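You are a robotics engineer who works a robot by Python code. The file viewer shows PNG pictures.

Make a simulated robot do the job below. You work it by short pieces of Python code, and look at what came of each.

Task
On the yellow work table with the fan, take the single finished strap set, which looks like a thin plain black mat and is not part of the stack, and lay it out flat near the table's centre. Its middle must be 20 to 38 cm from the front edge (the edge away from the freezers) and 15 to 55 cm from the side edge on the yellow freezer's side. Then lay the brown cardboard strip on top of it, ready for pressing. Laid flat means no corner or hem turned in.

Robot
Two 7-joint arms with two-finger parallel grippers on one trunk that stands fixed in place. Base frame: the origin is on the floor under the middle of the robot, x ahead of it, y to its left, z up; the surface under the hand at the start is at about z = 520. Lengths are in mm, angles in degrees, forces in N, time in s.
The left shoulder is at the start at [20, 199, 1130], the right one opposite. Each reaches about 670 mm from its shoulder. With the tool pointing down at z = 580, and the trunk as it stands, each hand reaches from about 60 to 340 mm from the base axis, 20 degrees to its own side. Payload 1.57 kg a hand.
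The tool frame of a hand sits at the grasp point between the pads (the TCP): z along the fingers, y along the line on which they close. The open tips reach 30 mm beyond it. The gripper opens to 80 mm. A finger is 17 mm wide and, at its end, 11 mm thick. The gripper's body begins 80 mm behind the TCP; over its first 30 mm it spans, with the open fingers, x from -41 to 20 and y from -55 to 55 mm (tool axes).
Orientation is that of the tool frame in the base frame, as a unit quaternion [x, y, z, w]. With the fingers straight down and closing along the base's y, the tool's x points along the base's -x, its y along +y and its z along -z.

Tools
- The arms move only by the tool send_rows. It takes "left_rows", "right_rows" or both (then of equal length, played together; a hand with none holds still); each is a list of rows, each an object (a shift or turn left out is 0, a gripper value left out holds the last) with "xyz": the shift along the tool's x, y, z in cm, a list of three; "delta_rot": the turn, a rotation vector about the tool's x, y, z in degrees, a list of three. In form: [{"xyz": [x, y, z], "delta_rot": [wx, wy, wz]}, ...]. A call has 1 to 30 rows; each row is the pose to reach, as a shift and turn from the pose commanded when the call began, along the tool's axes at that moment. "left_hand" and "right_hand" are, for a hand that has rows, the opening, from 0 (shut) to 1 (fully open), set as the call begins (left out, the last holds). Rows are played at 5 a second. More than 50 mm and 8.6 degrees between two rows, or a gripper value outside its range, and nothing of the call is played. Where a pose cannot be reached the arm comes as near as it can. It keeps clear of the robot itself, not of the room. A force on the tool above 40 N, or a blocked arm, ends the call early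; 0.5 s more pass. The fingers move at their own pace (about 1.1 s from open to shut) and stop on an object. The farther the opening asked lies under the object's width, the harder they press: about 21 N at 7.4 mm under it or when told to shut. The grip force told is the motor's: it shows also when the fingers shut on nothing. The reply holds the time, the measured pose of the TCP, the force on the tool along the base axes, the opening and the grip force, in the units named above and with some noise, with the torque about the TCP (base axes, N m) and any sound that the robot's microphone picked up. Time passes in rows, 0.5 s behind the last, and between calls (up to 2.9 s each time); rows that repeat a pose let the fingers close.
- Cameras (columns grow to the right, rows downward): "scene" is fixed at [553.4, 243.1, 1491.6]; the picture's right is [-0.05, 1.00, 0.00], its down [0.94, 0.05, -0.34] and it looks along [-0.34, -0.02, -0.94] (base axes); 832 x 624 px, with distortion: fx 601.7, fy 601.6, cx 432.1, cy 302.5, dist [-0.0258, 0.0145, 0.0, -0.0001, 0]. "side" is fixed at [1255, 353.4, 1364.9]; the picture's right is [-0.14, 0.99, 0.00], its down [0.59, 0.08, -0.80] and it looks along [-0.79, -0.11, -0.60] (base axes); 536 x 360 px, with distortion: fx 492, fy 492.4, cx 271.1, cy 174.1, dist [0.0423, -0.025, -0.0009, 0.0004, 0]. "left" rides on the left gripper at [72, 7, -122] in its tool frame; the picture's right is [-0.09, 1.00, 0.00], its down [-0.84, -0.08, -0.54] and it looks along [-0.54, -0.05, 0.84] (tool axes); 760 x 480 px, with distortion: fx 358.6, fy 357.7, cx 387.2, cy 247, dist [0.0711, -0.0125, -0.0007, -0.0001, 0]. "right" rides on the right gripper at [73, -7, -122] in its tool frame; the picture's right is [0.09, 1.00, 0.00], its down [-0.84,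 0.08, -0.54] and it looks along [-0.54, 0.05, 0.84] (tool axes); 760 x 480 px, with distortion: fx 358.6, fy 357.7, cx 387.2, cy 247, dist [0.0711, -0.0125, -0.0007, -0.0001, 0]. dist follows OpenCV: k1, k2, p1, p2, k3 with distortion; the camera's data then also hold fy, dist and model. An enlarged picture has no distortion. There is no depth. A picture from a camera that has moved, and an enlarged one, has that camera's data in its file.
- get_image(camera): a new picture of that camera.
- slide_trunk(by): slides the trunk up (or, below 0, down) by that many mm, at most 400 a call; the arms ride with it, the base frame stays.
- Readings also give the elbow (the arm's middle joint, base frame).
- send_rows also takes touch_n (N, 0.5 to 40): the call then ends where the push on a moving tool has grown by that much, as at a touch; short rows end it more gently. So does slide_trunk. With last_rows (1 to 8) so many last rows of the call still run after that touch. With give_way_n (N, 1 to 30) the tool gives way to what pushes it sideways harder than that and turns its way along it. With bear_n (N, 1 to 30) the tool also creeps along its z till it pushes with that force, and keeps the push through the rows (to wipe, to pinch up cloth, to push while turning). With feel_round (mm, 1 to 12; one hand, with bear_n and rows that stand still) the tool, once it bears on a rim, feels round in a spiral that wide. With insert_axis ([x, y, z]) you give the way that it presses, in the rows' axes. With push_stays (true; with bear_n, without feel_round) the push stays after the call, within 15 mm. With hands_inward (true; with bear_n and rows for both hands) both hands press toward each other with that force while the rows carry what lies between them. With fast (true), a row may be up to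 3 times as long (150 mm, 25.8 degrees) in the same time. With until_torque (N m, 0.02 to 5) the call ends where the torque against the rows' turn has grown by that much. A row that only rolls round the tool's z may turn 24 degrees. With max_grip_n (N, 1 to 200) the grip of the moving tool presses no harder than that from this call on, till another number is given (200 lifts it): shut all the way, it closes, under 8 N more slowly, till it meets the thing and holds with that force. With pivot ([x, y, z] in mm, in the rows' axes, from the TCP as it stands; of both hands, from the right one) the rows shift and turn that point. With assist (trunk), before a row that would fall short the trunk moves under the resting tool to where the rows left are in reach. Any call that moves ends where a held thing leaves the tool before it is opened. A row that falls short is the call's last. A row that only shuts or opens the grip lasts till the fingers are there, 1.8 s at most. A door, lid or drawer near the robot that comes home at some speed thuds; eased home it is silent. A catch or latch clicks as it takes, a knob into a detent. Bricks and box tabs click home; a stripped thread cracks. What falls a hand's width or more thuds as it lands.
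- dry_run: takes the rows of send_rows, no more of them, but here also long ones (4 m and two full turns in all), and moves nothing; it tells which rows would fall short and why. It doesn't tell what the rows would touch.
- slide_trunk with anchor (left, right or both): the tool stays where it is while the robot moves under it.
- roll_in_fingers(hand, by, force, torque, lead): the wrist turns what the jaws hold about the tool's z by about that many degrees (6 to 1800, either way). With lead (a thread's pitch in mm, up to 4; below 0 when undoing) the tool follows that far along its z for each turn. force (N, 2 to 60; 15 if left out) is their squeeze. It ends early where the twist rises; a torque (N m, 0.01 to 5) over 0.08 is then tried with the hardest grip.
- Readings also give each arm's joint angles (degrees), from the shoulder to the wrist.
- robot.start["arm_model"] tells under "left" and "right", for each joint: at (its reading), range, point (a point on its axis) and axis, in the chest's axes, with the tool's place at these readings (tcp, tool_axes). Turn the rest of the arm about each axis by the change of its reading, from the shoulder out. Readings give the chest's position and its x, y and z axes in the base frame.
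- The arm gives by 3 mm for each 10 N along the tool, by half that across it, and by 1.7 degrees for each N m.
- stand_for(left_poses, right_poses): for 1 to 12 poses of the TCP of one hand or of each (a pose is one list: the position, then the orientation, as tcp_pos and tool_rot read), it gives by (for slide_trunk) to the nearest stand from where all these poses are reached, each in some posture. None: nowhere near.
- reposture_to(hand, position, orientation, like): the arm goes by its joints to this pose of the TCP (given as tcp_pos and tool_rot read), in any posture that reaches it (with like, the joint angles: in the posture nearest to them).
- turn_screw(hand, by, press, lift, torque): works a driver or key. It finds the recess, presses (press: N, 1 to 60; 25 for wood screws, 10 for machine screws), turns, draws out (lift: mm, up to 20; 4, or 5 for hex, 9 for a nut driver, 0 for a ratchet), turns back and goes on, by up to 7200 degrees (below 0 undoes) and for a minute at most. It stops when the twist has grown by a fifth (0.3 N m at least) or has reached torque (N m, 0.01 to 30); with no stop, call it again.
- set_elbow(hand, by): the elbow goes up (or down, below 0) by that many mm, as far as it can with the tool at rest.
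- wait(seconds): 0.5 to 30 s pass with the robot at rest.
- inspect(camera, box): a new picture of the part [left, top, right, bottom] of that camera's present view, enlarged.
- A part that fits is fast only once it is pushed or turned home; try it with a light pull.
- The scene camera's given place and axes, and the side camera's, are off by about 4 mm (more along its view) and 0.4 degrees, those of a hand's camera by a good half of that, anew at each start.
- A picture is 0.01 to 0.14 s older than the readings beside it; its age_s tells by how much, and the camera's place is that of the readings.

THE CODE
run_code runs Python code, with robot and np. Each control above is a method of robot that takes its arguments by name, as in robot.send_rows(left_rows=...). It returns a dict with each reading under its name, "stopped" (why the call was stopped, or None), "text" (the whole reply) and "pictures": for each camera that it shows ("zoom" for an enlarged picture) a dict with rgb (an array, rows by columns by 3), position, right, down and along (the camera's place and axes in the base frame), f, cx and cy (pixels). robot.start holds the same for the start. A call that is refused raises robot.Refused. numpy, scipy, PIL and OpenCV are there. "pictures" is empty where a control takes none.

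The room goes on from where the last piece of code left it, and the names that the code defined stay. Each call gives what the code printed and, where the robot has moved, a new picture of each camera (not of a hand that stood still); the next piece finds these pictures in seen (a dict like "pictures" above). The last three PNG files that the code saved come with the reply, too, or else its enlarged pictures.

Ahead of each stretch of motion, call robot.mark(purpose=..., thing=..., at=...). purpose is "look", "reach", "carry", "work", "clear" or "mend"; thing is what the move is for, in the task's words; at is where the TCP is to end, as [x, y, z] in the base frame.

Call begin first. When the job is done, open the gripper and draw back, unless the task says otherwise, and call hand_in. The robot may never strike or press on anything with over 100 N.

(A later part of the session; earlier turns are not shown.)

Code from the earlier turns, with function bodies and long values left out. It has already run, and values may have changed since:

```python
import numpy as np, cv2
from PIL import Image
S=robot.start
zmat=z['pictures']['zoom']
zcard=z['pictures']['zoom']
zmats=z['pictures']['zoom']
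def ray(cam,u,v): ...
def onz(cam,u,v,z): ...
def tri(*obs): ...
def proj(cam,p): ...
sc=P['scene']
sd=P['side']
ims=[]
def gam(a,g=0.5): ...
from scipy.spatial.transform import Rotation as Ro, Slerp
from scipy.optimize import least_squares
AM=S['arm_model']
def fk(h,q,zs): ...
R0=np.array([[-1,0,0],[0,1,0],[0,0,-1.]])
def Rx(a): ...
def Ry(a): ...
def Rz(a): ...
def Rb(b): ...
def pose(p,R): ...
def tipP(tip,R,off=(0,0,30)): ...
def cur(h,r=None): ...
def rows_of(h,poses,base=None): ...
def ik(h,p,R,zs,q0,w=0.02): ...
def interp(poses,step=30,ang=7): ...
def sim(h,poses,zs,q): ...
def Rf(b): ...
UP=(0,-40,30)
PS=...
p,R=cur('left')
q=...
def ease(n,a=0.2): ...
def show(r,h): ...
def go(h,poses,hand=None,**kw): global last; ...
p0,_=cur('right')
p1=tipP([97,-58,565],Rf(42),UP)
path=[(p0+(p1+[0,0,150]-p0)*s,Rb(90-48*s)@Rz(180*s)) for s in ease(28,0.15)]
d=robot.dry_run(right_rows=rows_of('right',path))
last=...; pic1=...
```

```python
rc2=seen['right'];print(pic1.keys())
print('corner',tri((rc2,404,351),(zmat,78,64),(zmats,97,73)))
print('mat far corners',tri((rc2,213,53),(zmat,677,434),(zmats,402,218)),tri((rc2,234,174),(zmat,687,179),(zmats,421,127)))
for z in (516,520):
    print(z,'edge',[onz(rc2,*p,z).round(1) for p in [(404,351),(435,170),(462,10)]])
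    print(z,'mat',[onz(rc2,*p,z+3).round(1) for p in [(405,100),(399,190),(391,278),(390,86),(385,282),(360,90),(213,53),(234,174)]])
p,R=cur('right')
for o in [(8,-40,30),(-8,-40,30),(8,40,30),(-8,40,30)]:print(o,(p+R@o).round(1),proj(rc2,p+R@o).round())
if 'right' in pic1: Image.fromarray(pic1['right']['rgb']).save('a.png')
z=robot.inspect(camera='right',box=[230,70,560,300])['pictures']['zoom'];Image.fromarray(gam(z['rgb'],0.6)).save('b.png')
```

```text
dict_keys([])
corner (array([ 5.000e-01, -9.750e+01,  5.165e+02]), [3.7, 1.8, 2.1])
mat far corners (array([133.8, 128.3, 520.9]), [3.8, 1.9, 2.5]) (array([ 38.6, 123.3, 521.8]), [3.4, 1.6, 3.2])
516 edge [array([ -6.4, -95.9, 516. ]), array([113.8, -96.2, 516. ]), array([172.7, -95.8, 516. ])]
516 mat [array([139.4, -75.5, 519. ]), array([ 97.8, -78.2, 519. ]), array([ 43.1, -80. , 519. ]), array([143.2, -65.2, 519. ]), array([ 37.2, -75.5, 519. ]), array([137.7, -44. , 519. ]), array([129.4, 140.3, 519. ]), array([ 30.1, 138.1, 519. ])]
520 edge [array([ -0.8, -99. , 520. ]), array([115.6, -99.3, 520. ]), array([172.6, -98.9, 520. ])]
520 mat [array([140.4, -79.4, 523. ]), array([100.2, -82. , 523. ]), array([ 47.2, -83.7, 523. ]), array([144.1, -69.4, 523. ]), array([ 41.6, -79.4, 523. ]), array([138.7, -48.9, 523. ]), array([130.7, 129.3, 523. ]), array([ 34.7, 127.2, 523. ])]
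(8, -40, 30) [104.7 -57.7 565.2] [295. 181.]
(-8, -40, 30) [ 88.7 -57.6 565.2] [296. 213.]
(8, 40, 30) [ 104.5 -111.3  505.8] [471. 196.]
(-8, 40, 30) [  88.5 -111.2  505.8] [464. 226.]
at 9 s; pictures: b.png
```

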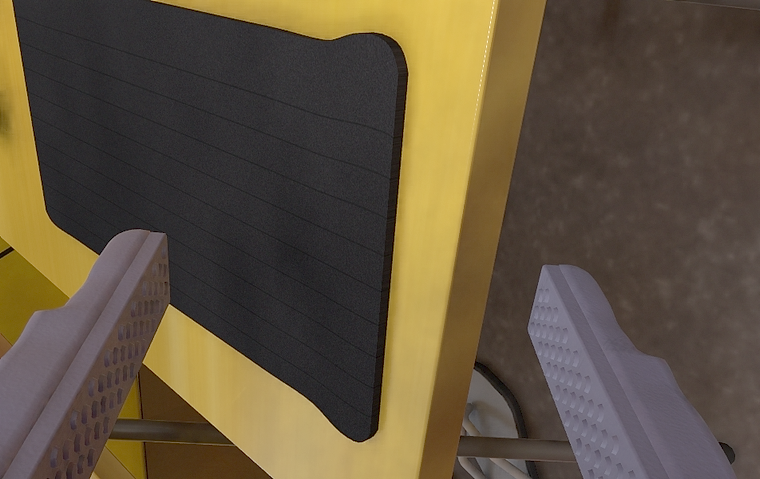

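```python
robot.mark(purpose='reach',thing='finished strap set (black mat)',at=list(map(float,tipP([95,-59,523],Rf(42),UP))))
zs=[560,555,550,545,540,535,531,528,526.5,525.3,524.2,523.2,522.2,521.2,520.2,519.2,518.2,517.2,516]
path=[(tipP([95,-59,z],Rf(42),UP),Rf(42)) for z in zs]
r=go('right',path,touch_n=2.5)
p,R=cur('right');print('upper tip',p+R@UP);print(r['text'])
```

```text
t 11.9 stop stopped in row 14 (right hand): the force on the tool changed by as much as was asked; the commanded pose now lies on the row's line, as far along as the tool got
{'tcp_pos': [95.3, -108.8, 511.9], 'tool_rot': [0.912, 0.003, -0.001, -0.409], 'wrist_force': [0.5, 0.3, 0.4], 'ft_torque': [0.06, 0.02, 0.03], 'width': 80.1, 'grip_force': 0.0, 'joint angles': [-11.4, 53.4, -55.7, 97.8, -78.2, 26.8, -14.2], 'elbow': [4.7, -378.7, 819.8], "joints allow a turn about the tool's z of": [310.0, -160.0]} [0.2, 0.9, 979.9]
upper tip [ 94.98519621 -59.79420941 521.81631925]
clock: 11.9
left_tcp_pos: [270.1, 370.7, 814.5]
left_tool_rot: [-0.001, 1.0, 0.0, 0.0]
left_wrist_force: [0.3, -0.4, -0.4]
left_ft_torque: [0.03, 0.0, 0.0]
left_width: 79.8
left_grip_force: 0.0
left_joint angles: [34.2, 78.8, -16.2, 109.9, 87.3, -110.4, 24.2]
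left_elbow: [69.8, 432.6, 950.5]
right_tcp_pos: [95.3, -108.8, 511.9]
right_tool_rot: [0.912, 0.003, -0.001, -0.409]
right_wrist_force: [0.5, 0.3, 0.4]
right_ft_torque: [0.06, 0.02, 0.03]
right_width: 80.1
right_grip_force: 0.0
right_joint angles: [-11.4, 53.4, -55.7, 97.8, -78.2, 26.8, -14.2]
right_elbow: [4.7, -378.7, 819.8]
right joints allow a turn about the tool's z of: [310.0, -160.0]
trunk travel left (down, up): [-354.0, 886.0]
chest position: [0.2, 0.9, 979.9]
chest axes: [[1.0, 0.0, 0.0], [0.0, 1.0, -0.0001], [0.0, 0.0001, 1.0]]
stopped in row 14 (right hand): the force on the tool changed by as much as was asked; the commanded pose now lies on the row's line, as far along as the tool got
at 12 s; pictures: scene, right, side
```

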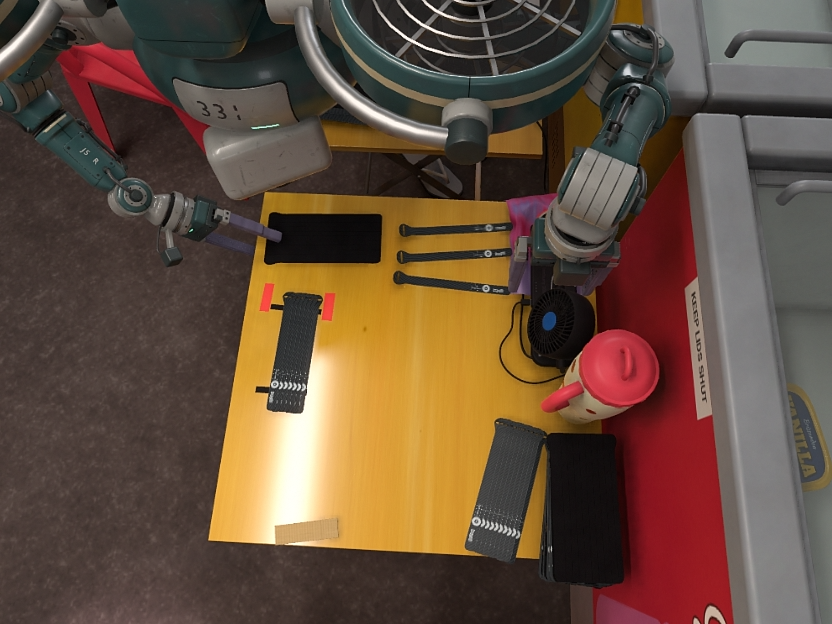

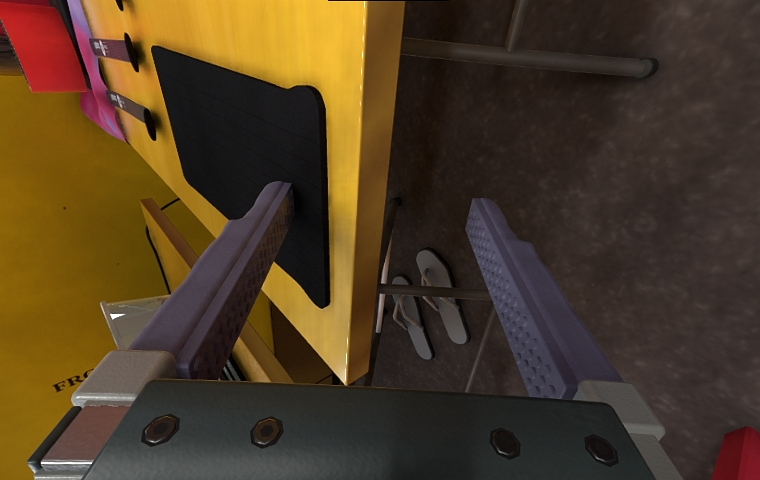

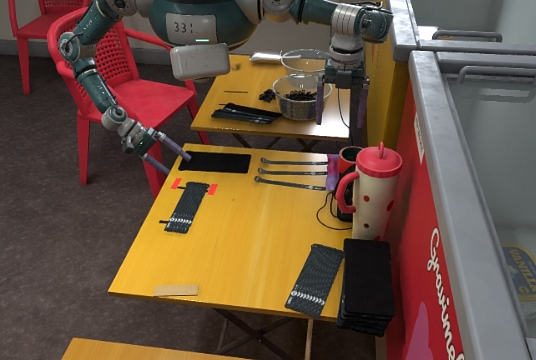

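```python
p,R=cur('right');t0=p+R@UP
t1=np.array([95,-96.5,t0[2]])
robot.mark(purpose='work',thing='finished strap set (black mat)',at=list(map(float,tipP(t1,Rf(30),UP))))
path=[(p,R)]*3+[(tipP(t0+(t1-t0)*s,Rf(42-12*s),UP),Rf(42-12*s)) for s in ease(12,0.25)]
ax=list(map(float,R.T@[0,0,-1]))
try:
    r=go('right',path,bear_n=3.5,insert_axis=ax)
    p,R=cur('right');print('upper tip',p+R@UP);print(r['text'][-400:])
except robot.Refused as e: print('refused',e)
```

```text
t 15.4 stop None
{'tcp_pos': [95.4, -141.7, 502.1], 'tool_rot': [0.865, -0.003, 0.0, -0.501], 'wrist_force': [-0.3, 0.4, 3.4], 'ft_torque': [0.12, 0.01, -0.01], 'width': 80.1, 'grip_force': 0.0, 'joint angles': [-16.2, 45.3, -40.8, 74.1, -53.1, 51.4, -48.3], 'elbow': [-10.3, -358.6, 801.8], "joints allow a turn about the tool's z of": [280.0, -130.0]} [0.2, 1.2, 980.0]
upper tip [ 95.69800798 -95.77436689 521.86733201]
3.4]
right_ft_torque: [0.12, 0.01, -0.01]
right_width: 80.1
right_grip_force: 0.0
right_joint angles: [-16.2, 45.3, -40.8, 74.1, -53.1, 51.4, -48.3]
right_elbow: [-10.3, -358.6, 801.8]
right joints allow a turn about the tool's z of: [280.0, -130.0]
trunk travel left (down, up): [-354.0, 886.0]
chest position: [0.2, 1.2, 980.0]
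chest axes: [[1.0, 0.0, 0.0], [0.0, 1.0, 0.0002], [0.0, -0.0002, 1.0]]
at 15 s; pictures: scene, right, side
```

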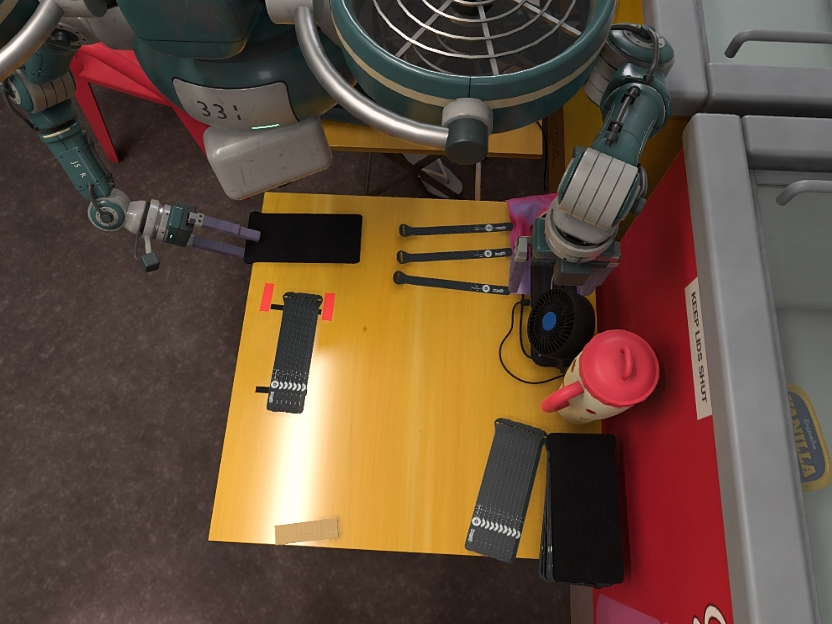

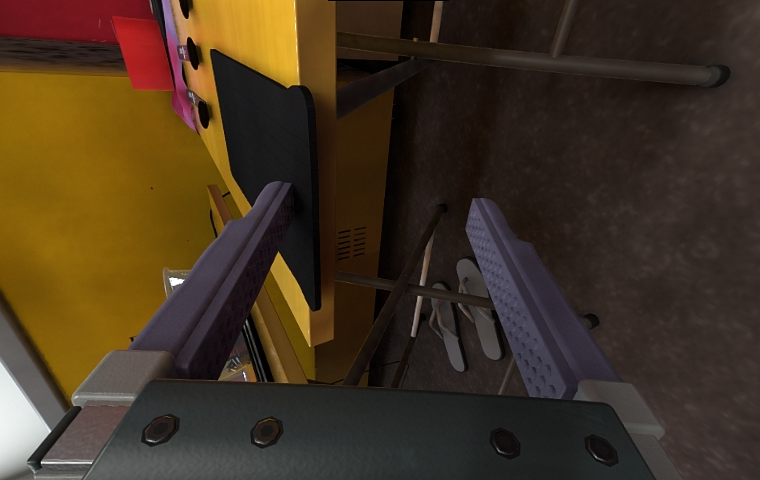

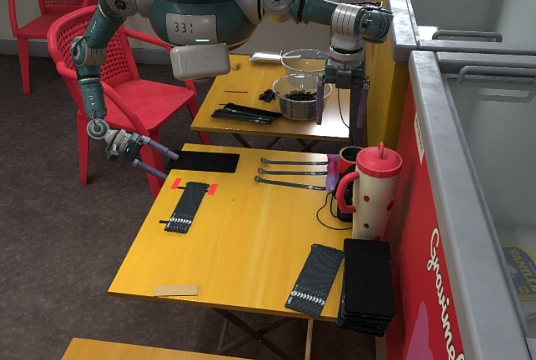

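```python
rc3=seen['right']
print(rc3['position'])
print('corner',tri((rc2,404,351),(rc3,311,346)))
print('edge',[onz(rc3,*p,519.5).round(1) for p in [(311,346),(300,80),(297,10)]])
print('mat',[onz(rc3,*p,522.5).round(1) for p in [(306,100),(311,195),(317,300)]])
z=robot.inspect(camera='right',box=[200,70,420,350])['pictures']['zoom'];Image.fromarray(gam(z['rgb'],0.55)).save('a.png');zr=z
z=robot.inspect(camera='scene',box=[215,190,345,288])['pictures']['zoom'];Image.fromarray(gam(z['rgb'],0.6)).save('b.png')
```

```text
[ 169.  -245.2  568.4]
corner (array([ -2.2, -98.3, 519.1]), [0.1, 0.1])
edge [array([ -1. , -99.5, 519.5]), array([145.1, -98.5, 519.5]), array([166.7, -99.1, 519.5])]
mat [array([ 141.1, -113. ,  522.5]), array([ 105.1, -114.7,  522.5]), array([  52. , -119.2,  522.5])]
at 15 s; pictures: a.png, b.png
```

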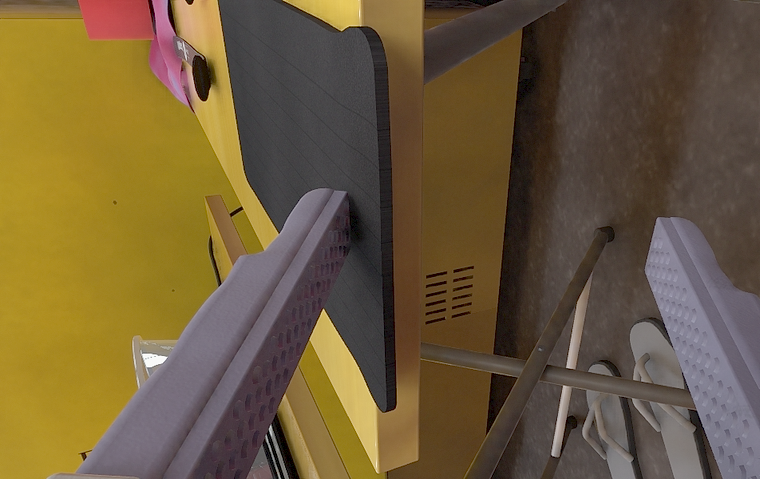

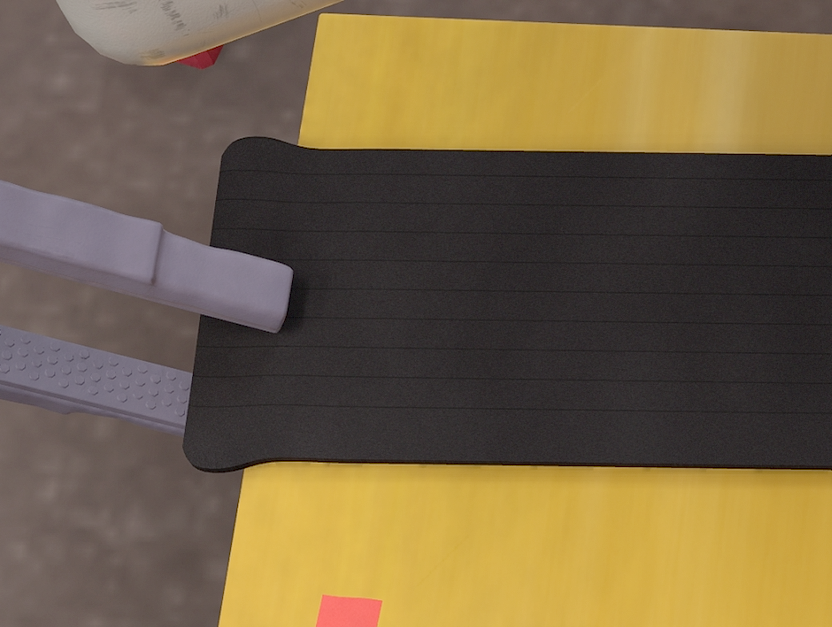

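```python
p,R=cur('right')
pg=tipP([95,-101.5,521.5],Rf(18))
robot.mark(purpose='reach',thing='finished strap set (black mat)',at=list(map(float,pg)))
t0=p+R@UP;t1=pg+Rf(18)@UP
path=[]
for s in ease(6,0.3):
    t=t0+(t1-t0)*[s,s*s,s];path.append((tipP(t,Rf(30-12*s),UP),Rf(30-12*s)))
r=go('right',path)
p,R=cur('right');tc=p+R@[0,0,30];print('tip centre',tc)
if not r['stopped'] and np.linalg.norm(p-pg)<3:
    r=go('right',[(pg,Rf(18))]*7,hand=0)
    p,R=cur('right');print('tip centre',p+R@[0,0,30])
```

```text
t 17.0 stop None
{'tcp_pos': [94.2, -130.9, 530.7], 'tool_rot': [0.812, 0.001, 0.002, -0.584], 'wrist_force': [0.1, -1.4, -0.6], 'ft_torque': [-0.03, 0.0, -0.03], 'width': 80.1, 'grip_force': 0.0, 'joint angles': [-15.4, 42.3, -38.5, 68.1, -46.7, 64.3, -54.8], 'elbow': [-12.4, -348.1, 792.4], "joints allow a turn about the tool's z of": [270.0, -120.0]} [0.2, 0.9, 980.0]
tip centre [  94.26237474 -102.45891864  521.1553156 ]
t 18.4 stop None
{'tcp_pos': [95.4, -131.1, 530.8], 'tool_rot': [0.807, -0.001, -0.002, -0.59], 'wrist_force': [0.3, 1.9, 3.4], 'mean force': [-0.17, 0.1, 0.56], 'ft_torque': [0.13, -0.04, 0.0], 'width': 2.3, 'grip_force': 20.9, 'joint angles': [-14.7, 41.8, -38.8, 66.9, -46.4, 65.8, -54.7], 'elbow': [-8.3, -347.9, 791.1], "joints allow a turn about the tool's z of": [270.0, -120.0]} [0.2, 1.0, 980.1]
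tip centre [  95.33852028 -102.51361319  521.69974123]
at 18 s; pictures: scene, right, side
```

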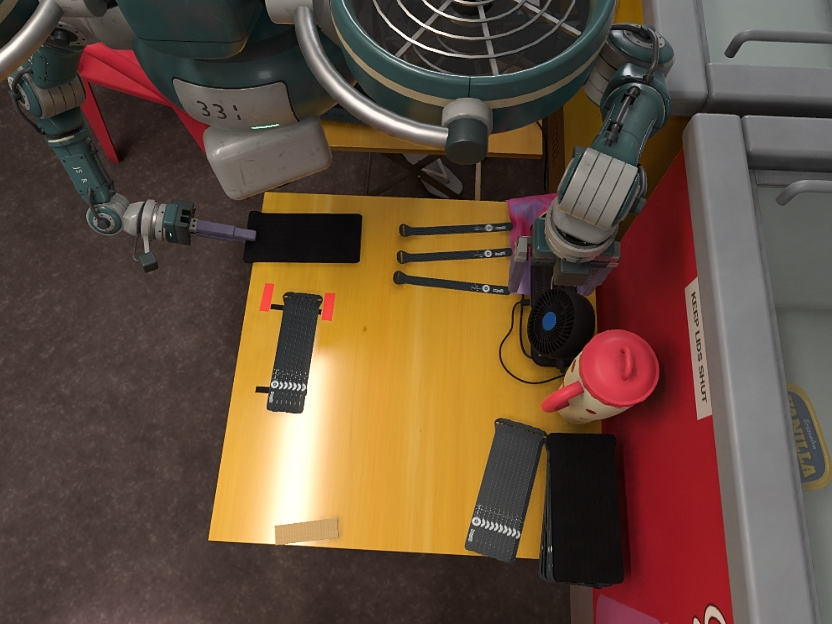

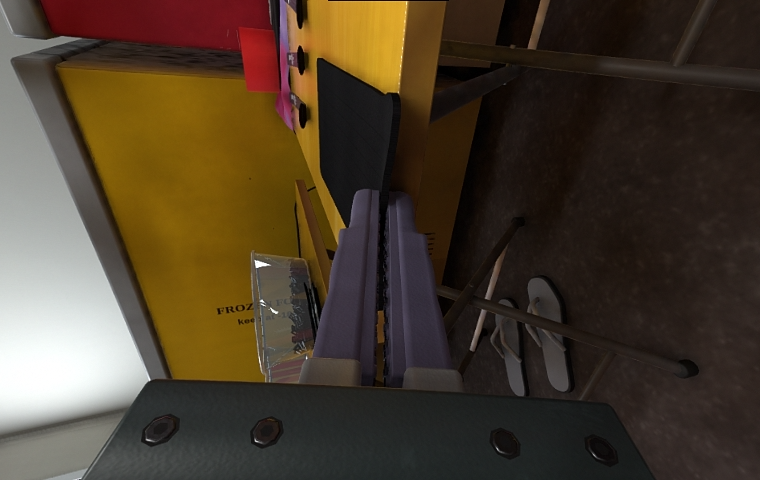

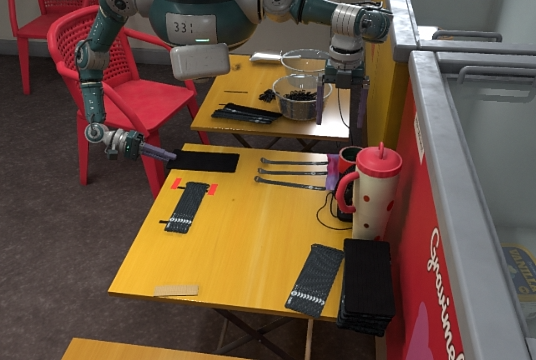

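```python
p,R=cur('right');t0=p+R@[0,0,30]
t1=np.array([130,-80,715.])
robot.mark(purpose='carry',thing='finished strap set (black mat)',at=list(map(float,tipP([295,105,531],Rf(38)))))
path=[(tipP(t0+(t1-t0)*[s**3,s*s,s],Rf(18-3*s)),Rf(18-3*s)) for s in ease(12,0.3)]
print(robot.dry_run(right_rows=rows_of('right',path))['text'])
r=go('right',path)
z=robot.inspect(camera='side',box=[110,60,290,200])['pictures']['zoom'];Image.fromarray(gam(z['rgb'],0.6)).resize((1072,720)).save('a.png');zs1=z
```

```text
every row is in reach
t 21.1 stop None
{'tcp_pos': [130.6, -106.6, 721.7], 'tool_rot': [0.794, 0.001, -0.002, -0.607], 'wrist_force': [0.1, -0.3, 0.6], 'ft_torque': [-0.05, 0.0, 0.02], 'width': 2.3, 'grip_force': 20.7, 'joint angles': [-33.2, 78.0, -22.3, 126.0, -30.8, 40.4, -34.9], 'elbow': [5.8, -431.7, 917.3], "joints allow a turn about the tool's z of": [220.0, -170.0]} [0.3, 0.9, 980.0]
at 21 s; pictures: scene, right, side, a.png
```

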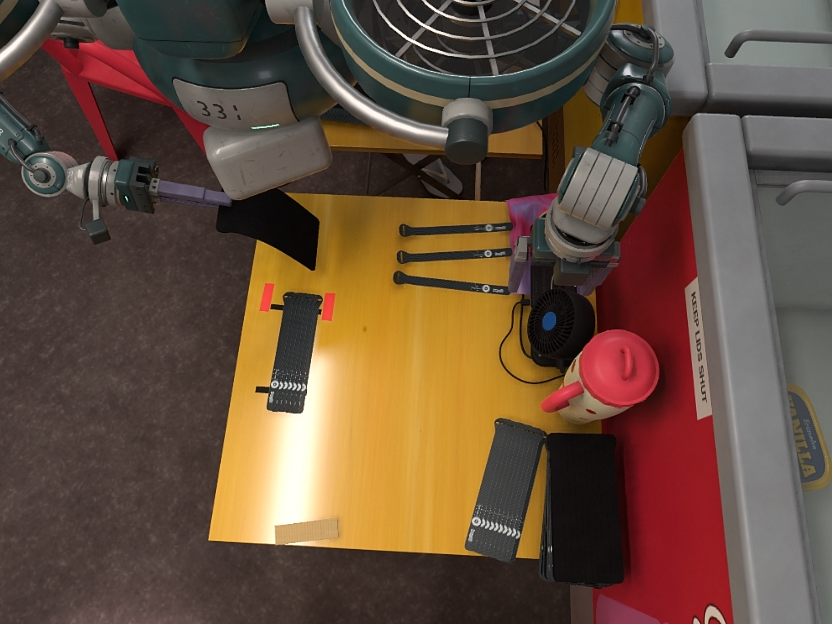

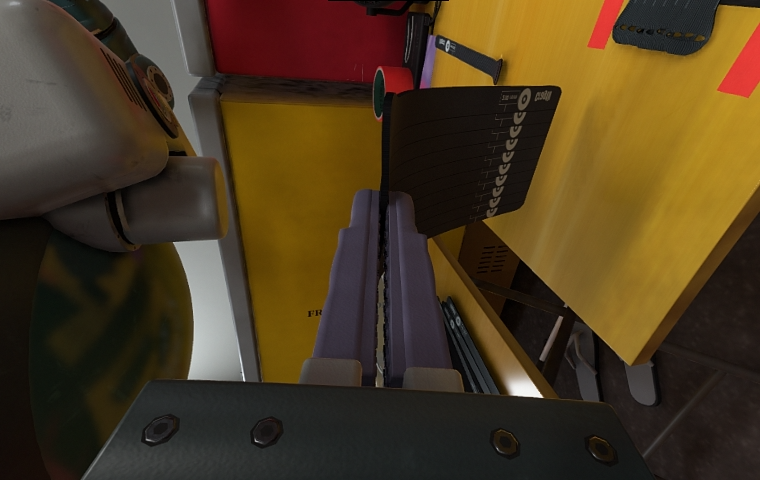

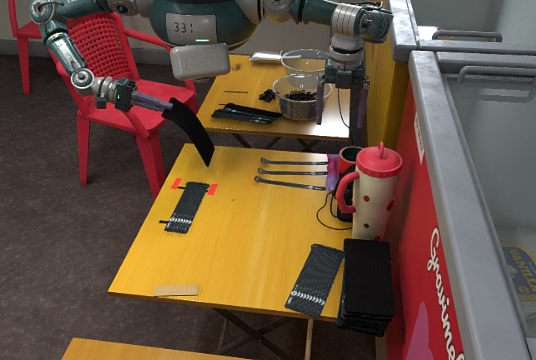

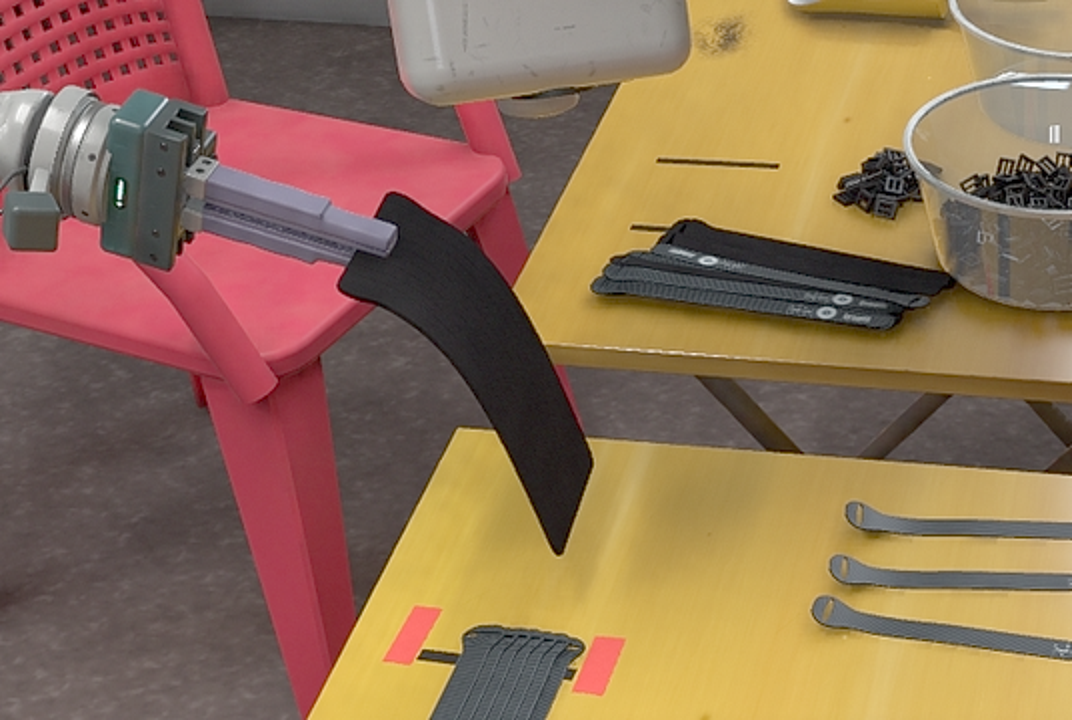

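```python
rc4=seen['right']
a=tri((rc4,561,86),(zs1,560/2,555*zs1['rgb'].shape[0]/720),(seen['scene'],314,270));b=tri((rc4,523,207),(zs1,592/2,463*zs1['rgb'].shape[0]/720),(seen['scene'],319,220));print(a,b)
p,R=cur('right');t0=p+R@[0,0,30]
off=(a[0]+b[0])/2-t0;print('tail offset',off,np.linalg.norm(off))
from scipy.interpolate import CubicSpline,PchipInterpolator
def spline(K,n,a=0.2,w=None):
    K=np.array(K,float);d=np.linalg.norm(np.diff(K[:,:3],axis=0),axis=1)
    if w is not None:d=d*np.array(w)
    u=np.r_[0,np.cumsum(d)];u/=u[-1]
    return PchipInterpolator(u,K)(ease(n,a))
X=298;yt=302
K=[[*t0,15],[240,40,712,15],[X,yt-off[1]-12,520-off[2]+22,15],[X,yt-off[1],520-off[2]+2,15]]
A=spline(K,14,0.3)
L=np.hypot(off[1],off[2]);a0=np.arctan2(-off[2],off[1]);a1=np.arcsin(15.5/190)
B=[]
for s in ease(15,0.25):
    an=a0+(a1-a0)*s;l=L+(191-L)*min(1,2*s);B.append([X,yt-l*np.cos(an),520+l*np.sin(an),15+19*min(1,s*1.3)])
allp=np.vstack([A,B]);print(allp.round())
path=[(tipP(k[:3],Rf(k[3])),Rf(k[3])) for k in allp]
d=robot.dry_run(right_rows=rows_of('right',path));print(d['text'])
if 'fall short' not in d['text'] and 175<L<200:
    robot.mark(purpose='carry',thing='finished strap set (black mat)',at=list(map(float,path[-1][0])))
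    r=go('right',path)
    p,R=cur('right');print('tip centre',p+R@[0,0,30])
```

```text
(array([170.5,  19.5, 557. ]), [4.7, 7.3, 3.7]) (array([ 76. ,  15.4, 555.9]), [6.1, 9.1, 4.8])
tail offset [  -7.21815365   95.10050606 -157.38174624] 184.02505819682338
[[134. -75. 714.  15.]
 [145. -67. 714.  15.]
 [162. -52. 714.  15.]
 [184. -32. 713.  15.]
 [208.  -5. 713.  15.]
 [229.  23. 712.  15.]
 [247.  52. 712.  15.]
 [264.  87. 711.  15.]
 [280. 124. 709.  15.]
 [292. 160. 706.  15.]
 [297. 185. 702.  15.]
 [298. 199. 696.  15.]
 [298. 205. 684.  15.]
 [298. 207. 679.  15.]
 [298. 205. 676.  15.]
 [298. 200. 674.  16.]
 [298. 191. 668.  18.]
 [298. 179. 660.  20.]
 [298. 166. 650.  22.]
 [298. 155. 639.  24.]
 [298. 145. 627.  26.]
 [298. 136. 614.  28.]
 [298. 128. 599.  31.]
 [298. 122. 584.  33.]
 [298. 117. 569.  34.]
 [298. 114. 555.  34.]
 [298. 113. 544.  34.]
 [298. 112. 538.  34.]
 [298. 112. 536.  34.]]
every row is in reach
t 28.4 stop None
{'tcp_pos': [298.2, 86.1, 554.1], 'tool_rot': [0.883, 0.0, 0.003, -0.469], 'wrist_force': [0.0, -0.3, -0.7], 'ft_torque': [0.02, 0.02, -0.03], 'width': 2.3, 'grip_force': 20.8, 'joint angles': [30.8, 10.2, -66.0, 57.6, -80.5, 39.1, 3.7], 'elbow': [154.4, -218.2, 777.1], "joints allow a turn about the tool's z of": [240.0, -170.0]} [0.2, 1.0, 980.0]
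tip centre [298.35899422 110.95609593 537.30270212]
at 28 s; pictures: scene, right, side
```

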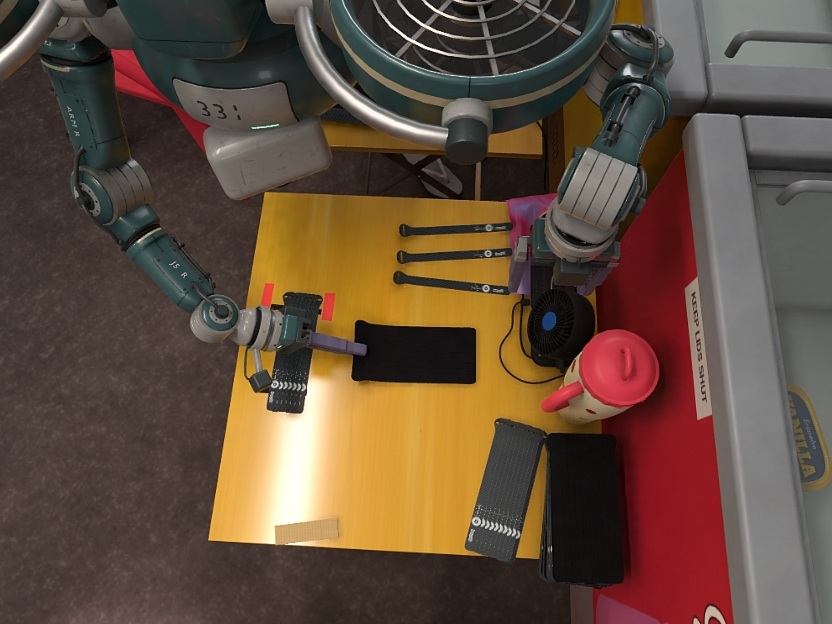

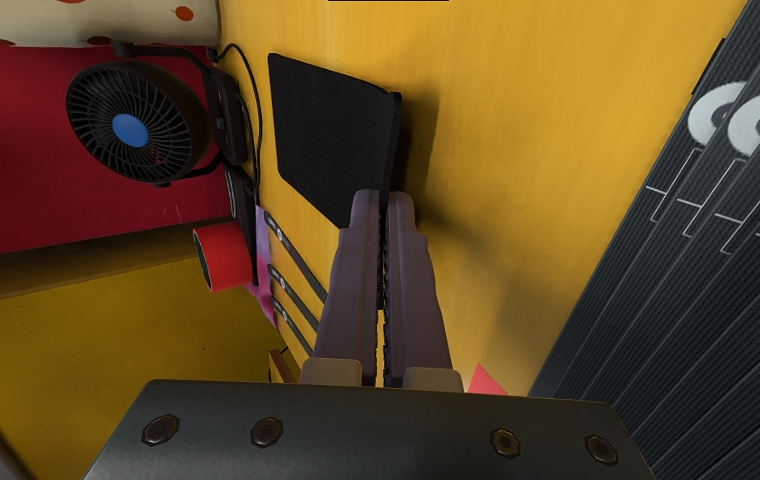

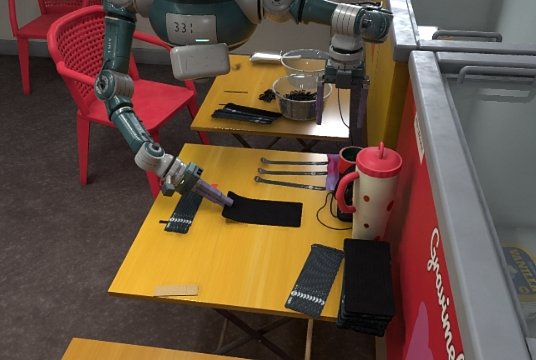

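```python
p,R=cur('right')
pe=np.array([285,-110,750.])
robot.mark(purpose='clear',thing='finished strap set (black mat)',at=list(map(float,pe)))
K=[p,p+[0,-14,1],p+[0,-30,6],p+[0,-60,40],pe]
pts=spline(K,14,0.25,w=[3,2.5,1.3,1])
path=[(p,R)]*3+[(k,R) for k in pts]
print(robot.dry_run(right_rows=rows_of('right',path))['text'])
r=go('right',path,hand=0.16)
z=robot.inspect(camera='scene',box=[330,290,500,417])['pictures']['zoom'];Image.fromarray(gam(z['rgb'],0.6)).save('a.png');zm=z
z=robot.inspect(camera='side',box=[205,175,320,252])['pictures']['zoom'];Image.fromarray(gam(z['rgb'],0.6)).resize((1072,720)).save('b.png')
```

```text
every row is in reach
t 32.7 stop None
{'tcp_pos': [286.1, -110.1, 749.7], 'tool_rot': [0.883, 0.0, 0.004, -0.469], 'wrist_force': [0.3, 0.4, -0.5], 'ft_torque': [0.0, -0.03, -0.01], 'width': 12.2, 'grip_force': 0.0, 'joint angles': [35.5, 65.5, -51.3, 112.4, -62.9, 54.5, 21.6], 'elbow': [102.0, -406.3, 891.2], "joints allow a turn about the tool's z of": [160.0, -200.0]} [0.2, 1.0, 980.0]
at 33 s; pictures: scene, right, side, a.png, b.png
```

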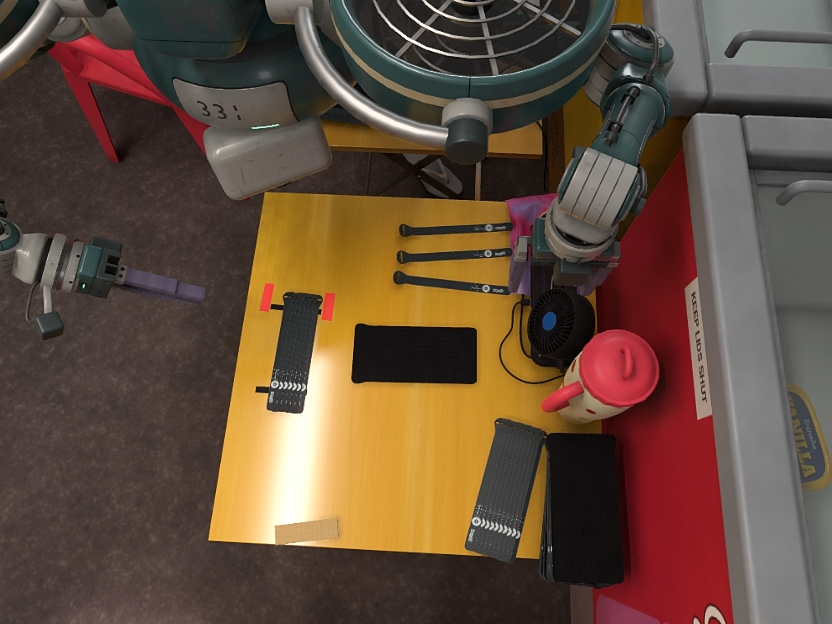

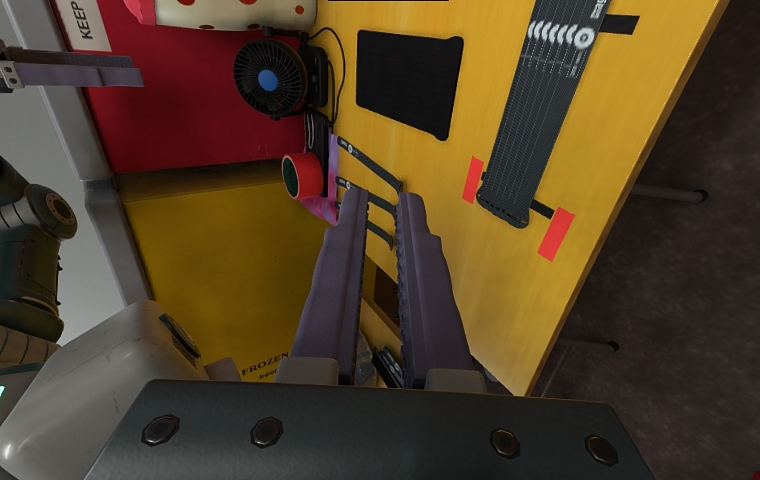

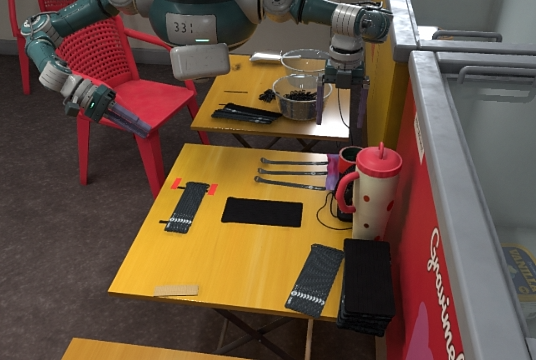

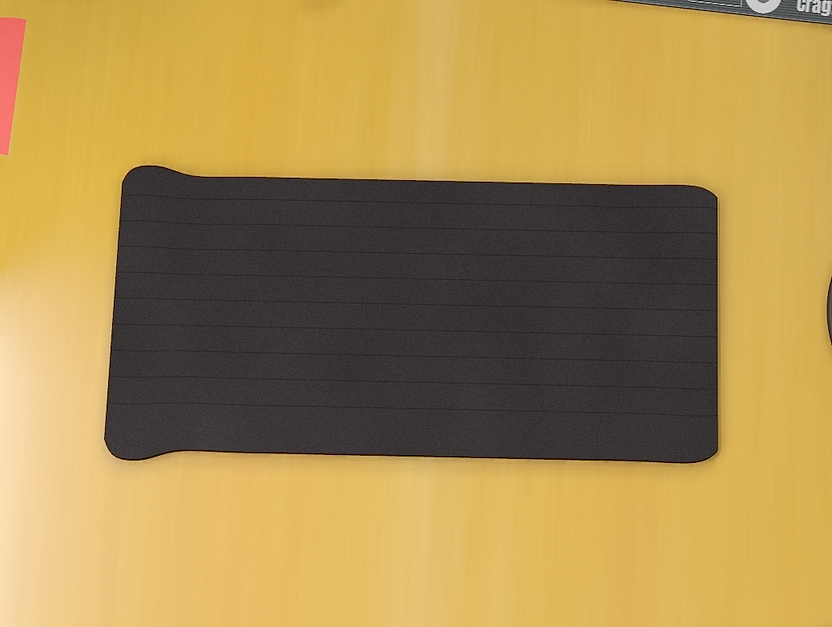

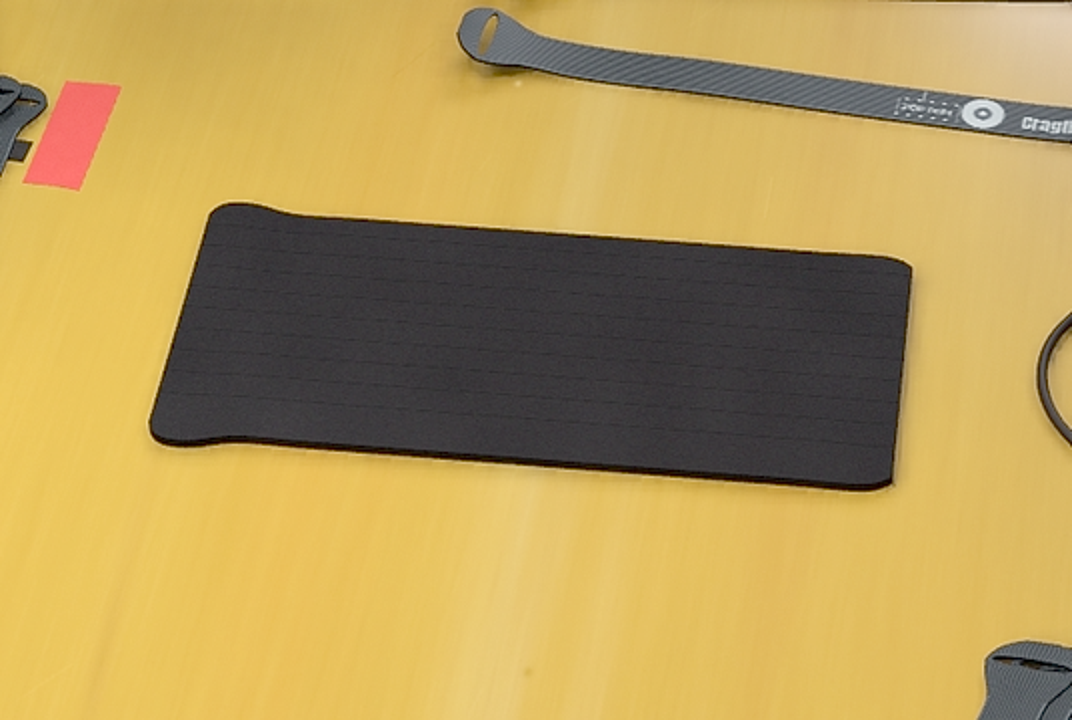

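```python
mc=np.array([onz(zm,*p,522.5) for p in [(122,175),(717,186),(717,463),(104,449)]]);print(mc.round(1),mc.mean(0))
print('edges (scene)',[onz(sc,*p,519.5).round(1) for p in [(265,192),(209,539),(505,201)]])
print('card right cam',[onz(ims[1],*p,522.5).round(1) for p in [(185,230),(569,205),(571,291),(197,316)]])
print('card side cam',[onz(ims[0],*p,522.5).round(1) for p in [(150,153),(407,148),(402,207),(138,212)]])
print('card scene',[onz(zcard,*p,522.5).round(1) for p in [(173,248),(604,194),(612,328),(176,383)]])
print('trunk underside',tri((rc4,228,198),(seen['side'],201,80)))
def RL(th,az,sg=1): return Rz(az)@Ry(-th)@Rz(90*sg)@R0
p,R=cur('left')
for sg in (1,-1):
    print(sg,RL(50,-10,sg).round(2))
    q=sim('left',[(p,R),(tipP([586,52,670],RL(50,-10,sg)),RL(50,-10,sg))],980,np.array(last['left_joint angles']))
    PS=[(tipP(t,RL(*a,sg)),RL(*a,sg)) for t,a in [([586,52,560],(50,-10)),([586,52,528],(50,-10)),([432,120,523],(0,-20)),([432,120,523],(0,0)),([298,195,560],(0,0)),([298,195,524],(0,0)),([298,195,620],(0,0))]]
    sim('left',PS,870,q)
print(robot.stand_for(left_poses=[pose(*p) for p in PS])['text'])
```

```text
[[252.6  96.2 522.5]
 [245.5 301.6 522.5]
 [342.4 304.4 522.5]
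 [348.6  99.6 522.5]] [297.29452063 200.46680533 522.5       ]
edges (scene) [array([  4. , -95.1, 519.5]), array([601.6, -92.2, 519.5]), array([ -0.7, 346.9, 519.5])]
card right cam [array([577.4,  -4.8, 522.5]), array([561.2,  88.6, 522.5]), array([588.3,  92.9, 522.5]), array([ 6.049e+02, -4.000e-01,  5.225e+02])]
card side cam [array([575.8,   1.1, 522.5]), array([560.3,  94.1, 522.5]), array([587.2,  99.3, 522.5]), array([602.7,   5.7, 522.5])]
card scene [array([576.7,   5.4, 522.5]), array([560.5,  98.8, 522.5]), array([587.9, 103.5, 522.5]), array([604. ,  10. , 522.5])]
trunk underside (array([ 98.6,   2.4, 789.6]), [3.9, 3.9])
1 [[-0.17 -0.63  0.75]
 [-0.98  0.11 -0.13]
 [-0.   -0.77 -0.64]]
[563.  56. 689.] [ 45.  -1. -35.  56.   5. -49. 115.] err 0.0 elbow [205. 182. 827.] wrist [405.  84. 824.]
[563.  56. 547.] [ 45.  -2. -35.  46.   3. -40. 116.] err 0.0 elbow [204. 173. 718.] wrist [405.  84. 682.]
[432. 120. 553.] [  54.    4.  -34.   55.   29. -101.   95.] err 0.0 elbow [226. 201. 745.] wrist [432. 120. 763.]
[432. 120. 553.] [  53.    2.  -30.   55.   25. -101.  113.] err 0.0 elbow [224. 196. 742.] wrist [432. 120. 763.]
[298. 195. 590.] [  34.   39.  -36.  117.   56. -115.  139.] err 0.0 elbow [147. 338. 720.] wrist [298. 195. 800.]
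[298. 195. 554.] [  30.   39.  -38.  113.   51. -108.  137.] err 0.0 elbow [136. 337. 711.] wrist [298. 195. 764.]
[298. 195. 650.] [  52.   46.  -45.  119.   74. -115.  150.] err 0.0 elbow [173. 357. 773.] wrist [298. 195. 860.]
-1 [[ 0.17  0.63  0.75]
 [ 0.98 -0.11 -0.13]
 [-0.    0.77 -0.64]]
[563.  56. 689.] [ 60.  10. -73.  56.  22. -44. -38.] err 0.0 elbow [232. 217. 867.] wrist [405.  84. 824.]
[563.  56. 547.] [ 58.   6. -73.  46.  20. -37. -38.] err 0.0 elbow [227. 200. 747.] wrist [405.  84. 682.]
[432. 120. 553.] [ 67.  14. -72.  55.  65. -87. -73.] err 0.0 elbow [243. 234. 786.] wrist [432. 120. 763.]
[432. 120. 553.] [ 66.  14. -70.  55.  63. -88. -53.] err 0.0 elbow [242. 233. 783.] wrist [432. 120. 763.]
[298. 195. 590.] [ 55.  52. -65. 117.  70. -97. -31.] err 0.0 elbow [164. 372. 784.] wrist [298. 195. 800.]
[298. 195. 554.] [ 51.  51. -67. 113.  65. -91. -33.] err 0.0 elbow [159. 368. 771.] wrist [298. 195. 764.]
[298. 195. 650.] [  63.   52.  -60.  119.   80. -105.  -28.] err 0.0 elbow [175. 372. 807.] wrist [298. 195. 860.]
by: None
at 33 s; pictures: scene, side
```

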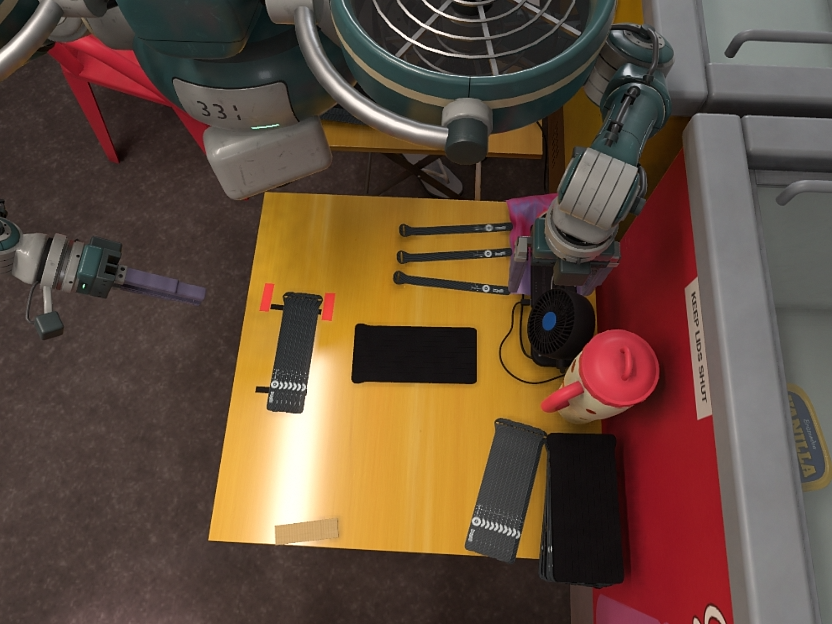

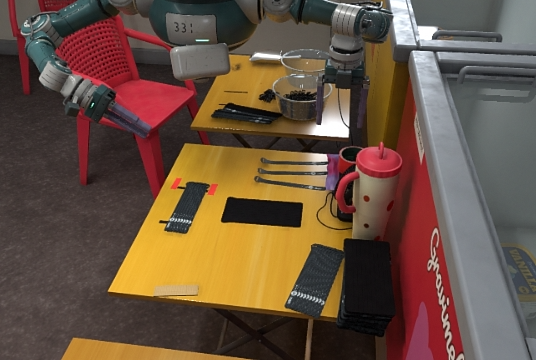

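```python
def RC(th,az):return RL(th,az,-1)
d=robot.dry_run(left_rows=rows_of('left',[(p+[0,0,110],R) for p,R in PS]));print(d['text'])
p0,Ra=cur('left')
p1=tipP([587,51,562],RC(50,-10))
rv=Ro.from_matrix(Ra.T@RC(50,-10)).as_rotvec();print(np.degrees(np.linalg.norm(rv)))
path=[(p0+(p1+[0,0,110]-p0)*[s,1-(1-s)**1.3,s**1.5],Ra@Ro.from_rotvec(rv*s).as_matrix()) for s in ease(19,0.25)]
d2=robot.dry_run(left_rows=rows_of('left',path));print(d2['text'])
if 'fall short' not in d['text']+d2['text']:
    robot.mark(purpose='reach',thing='brown cardboard strip',at=list(map(float,p1)))
    r=go('left',path,hand=0.0)
    if not r['stopped'] and np.linalg.norm(cur('left')[0]-path[-1][0])<8:
        r=robot.slide_trunk(by=-110);last={**last,**r};print(r['text'])
```

```text
every row is in reach
108.83580910956518
every row is in reach
t 36.8 stop None
{'tcp_pos': [564.8, 53.2, 691.5], 'tool_rot': [0.694, 0.584, 0.271, 0.323], 'wrist_force': [-0.3, -0.5, -0.4], 'ft_torque': [0.03, 0.0, 0.03], 'width': 0.1, 'grip_force': 16.7, 'joint angles': [65.2, 10.8, -82.8, 55.8, 26.8, -42.5, -32.0], 'elbow': [239.1, 217.9, 884.7], "joints allow a turn about the tool's z of": [190.0, -230.0]} [0.2, 0.9, 979.7]
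clock: 38.7
left_tcp_pos: [564.1, 54.8, 583.2]
left_tool_rot: [0.694, 0.584, 0.271, 0.323]
left_wrist_force: [0.9, -0.5, 0.3]
left_ft_torque: [0.0, -0.02, -0.02]
left_width: 0.1
left_grip_force: 16.4
left_joint angles: [65.1, 10.8, -82.4, 56.0, 26.7, -42.6, -32.1]
left_elbow: [239.2, 220.3, 771.0]
right_tcp_pos: [286.7, -111.3, 640.6]
right_tool_rot: [0.883, -0.001, 0.003, -0.47]
right_wrist_force: [-0.2, 0.1, 0.0]
right_ft_torque: [0.02, 0.02, -0.02]
right_width: 12.2
right_grip_force: 0.1
right_joint angles: [34.3, 65.2, -49.7, 112.5, -63.5, 55.1, 22.1]
right_elbow: [102.9, -405.6, 783.7]
trunk travel left (down, up): [-244.0, 996.0]
chest position: [0.7, 0.5, 868.8]
chest axes: [[1.0, 0.0, 0.0001], [0.0, 1.0, -0.0001], [-0.0001, 0.0001, 1.0]]
at 39 s; pictures: scene, right, left, side
```

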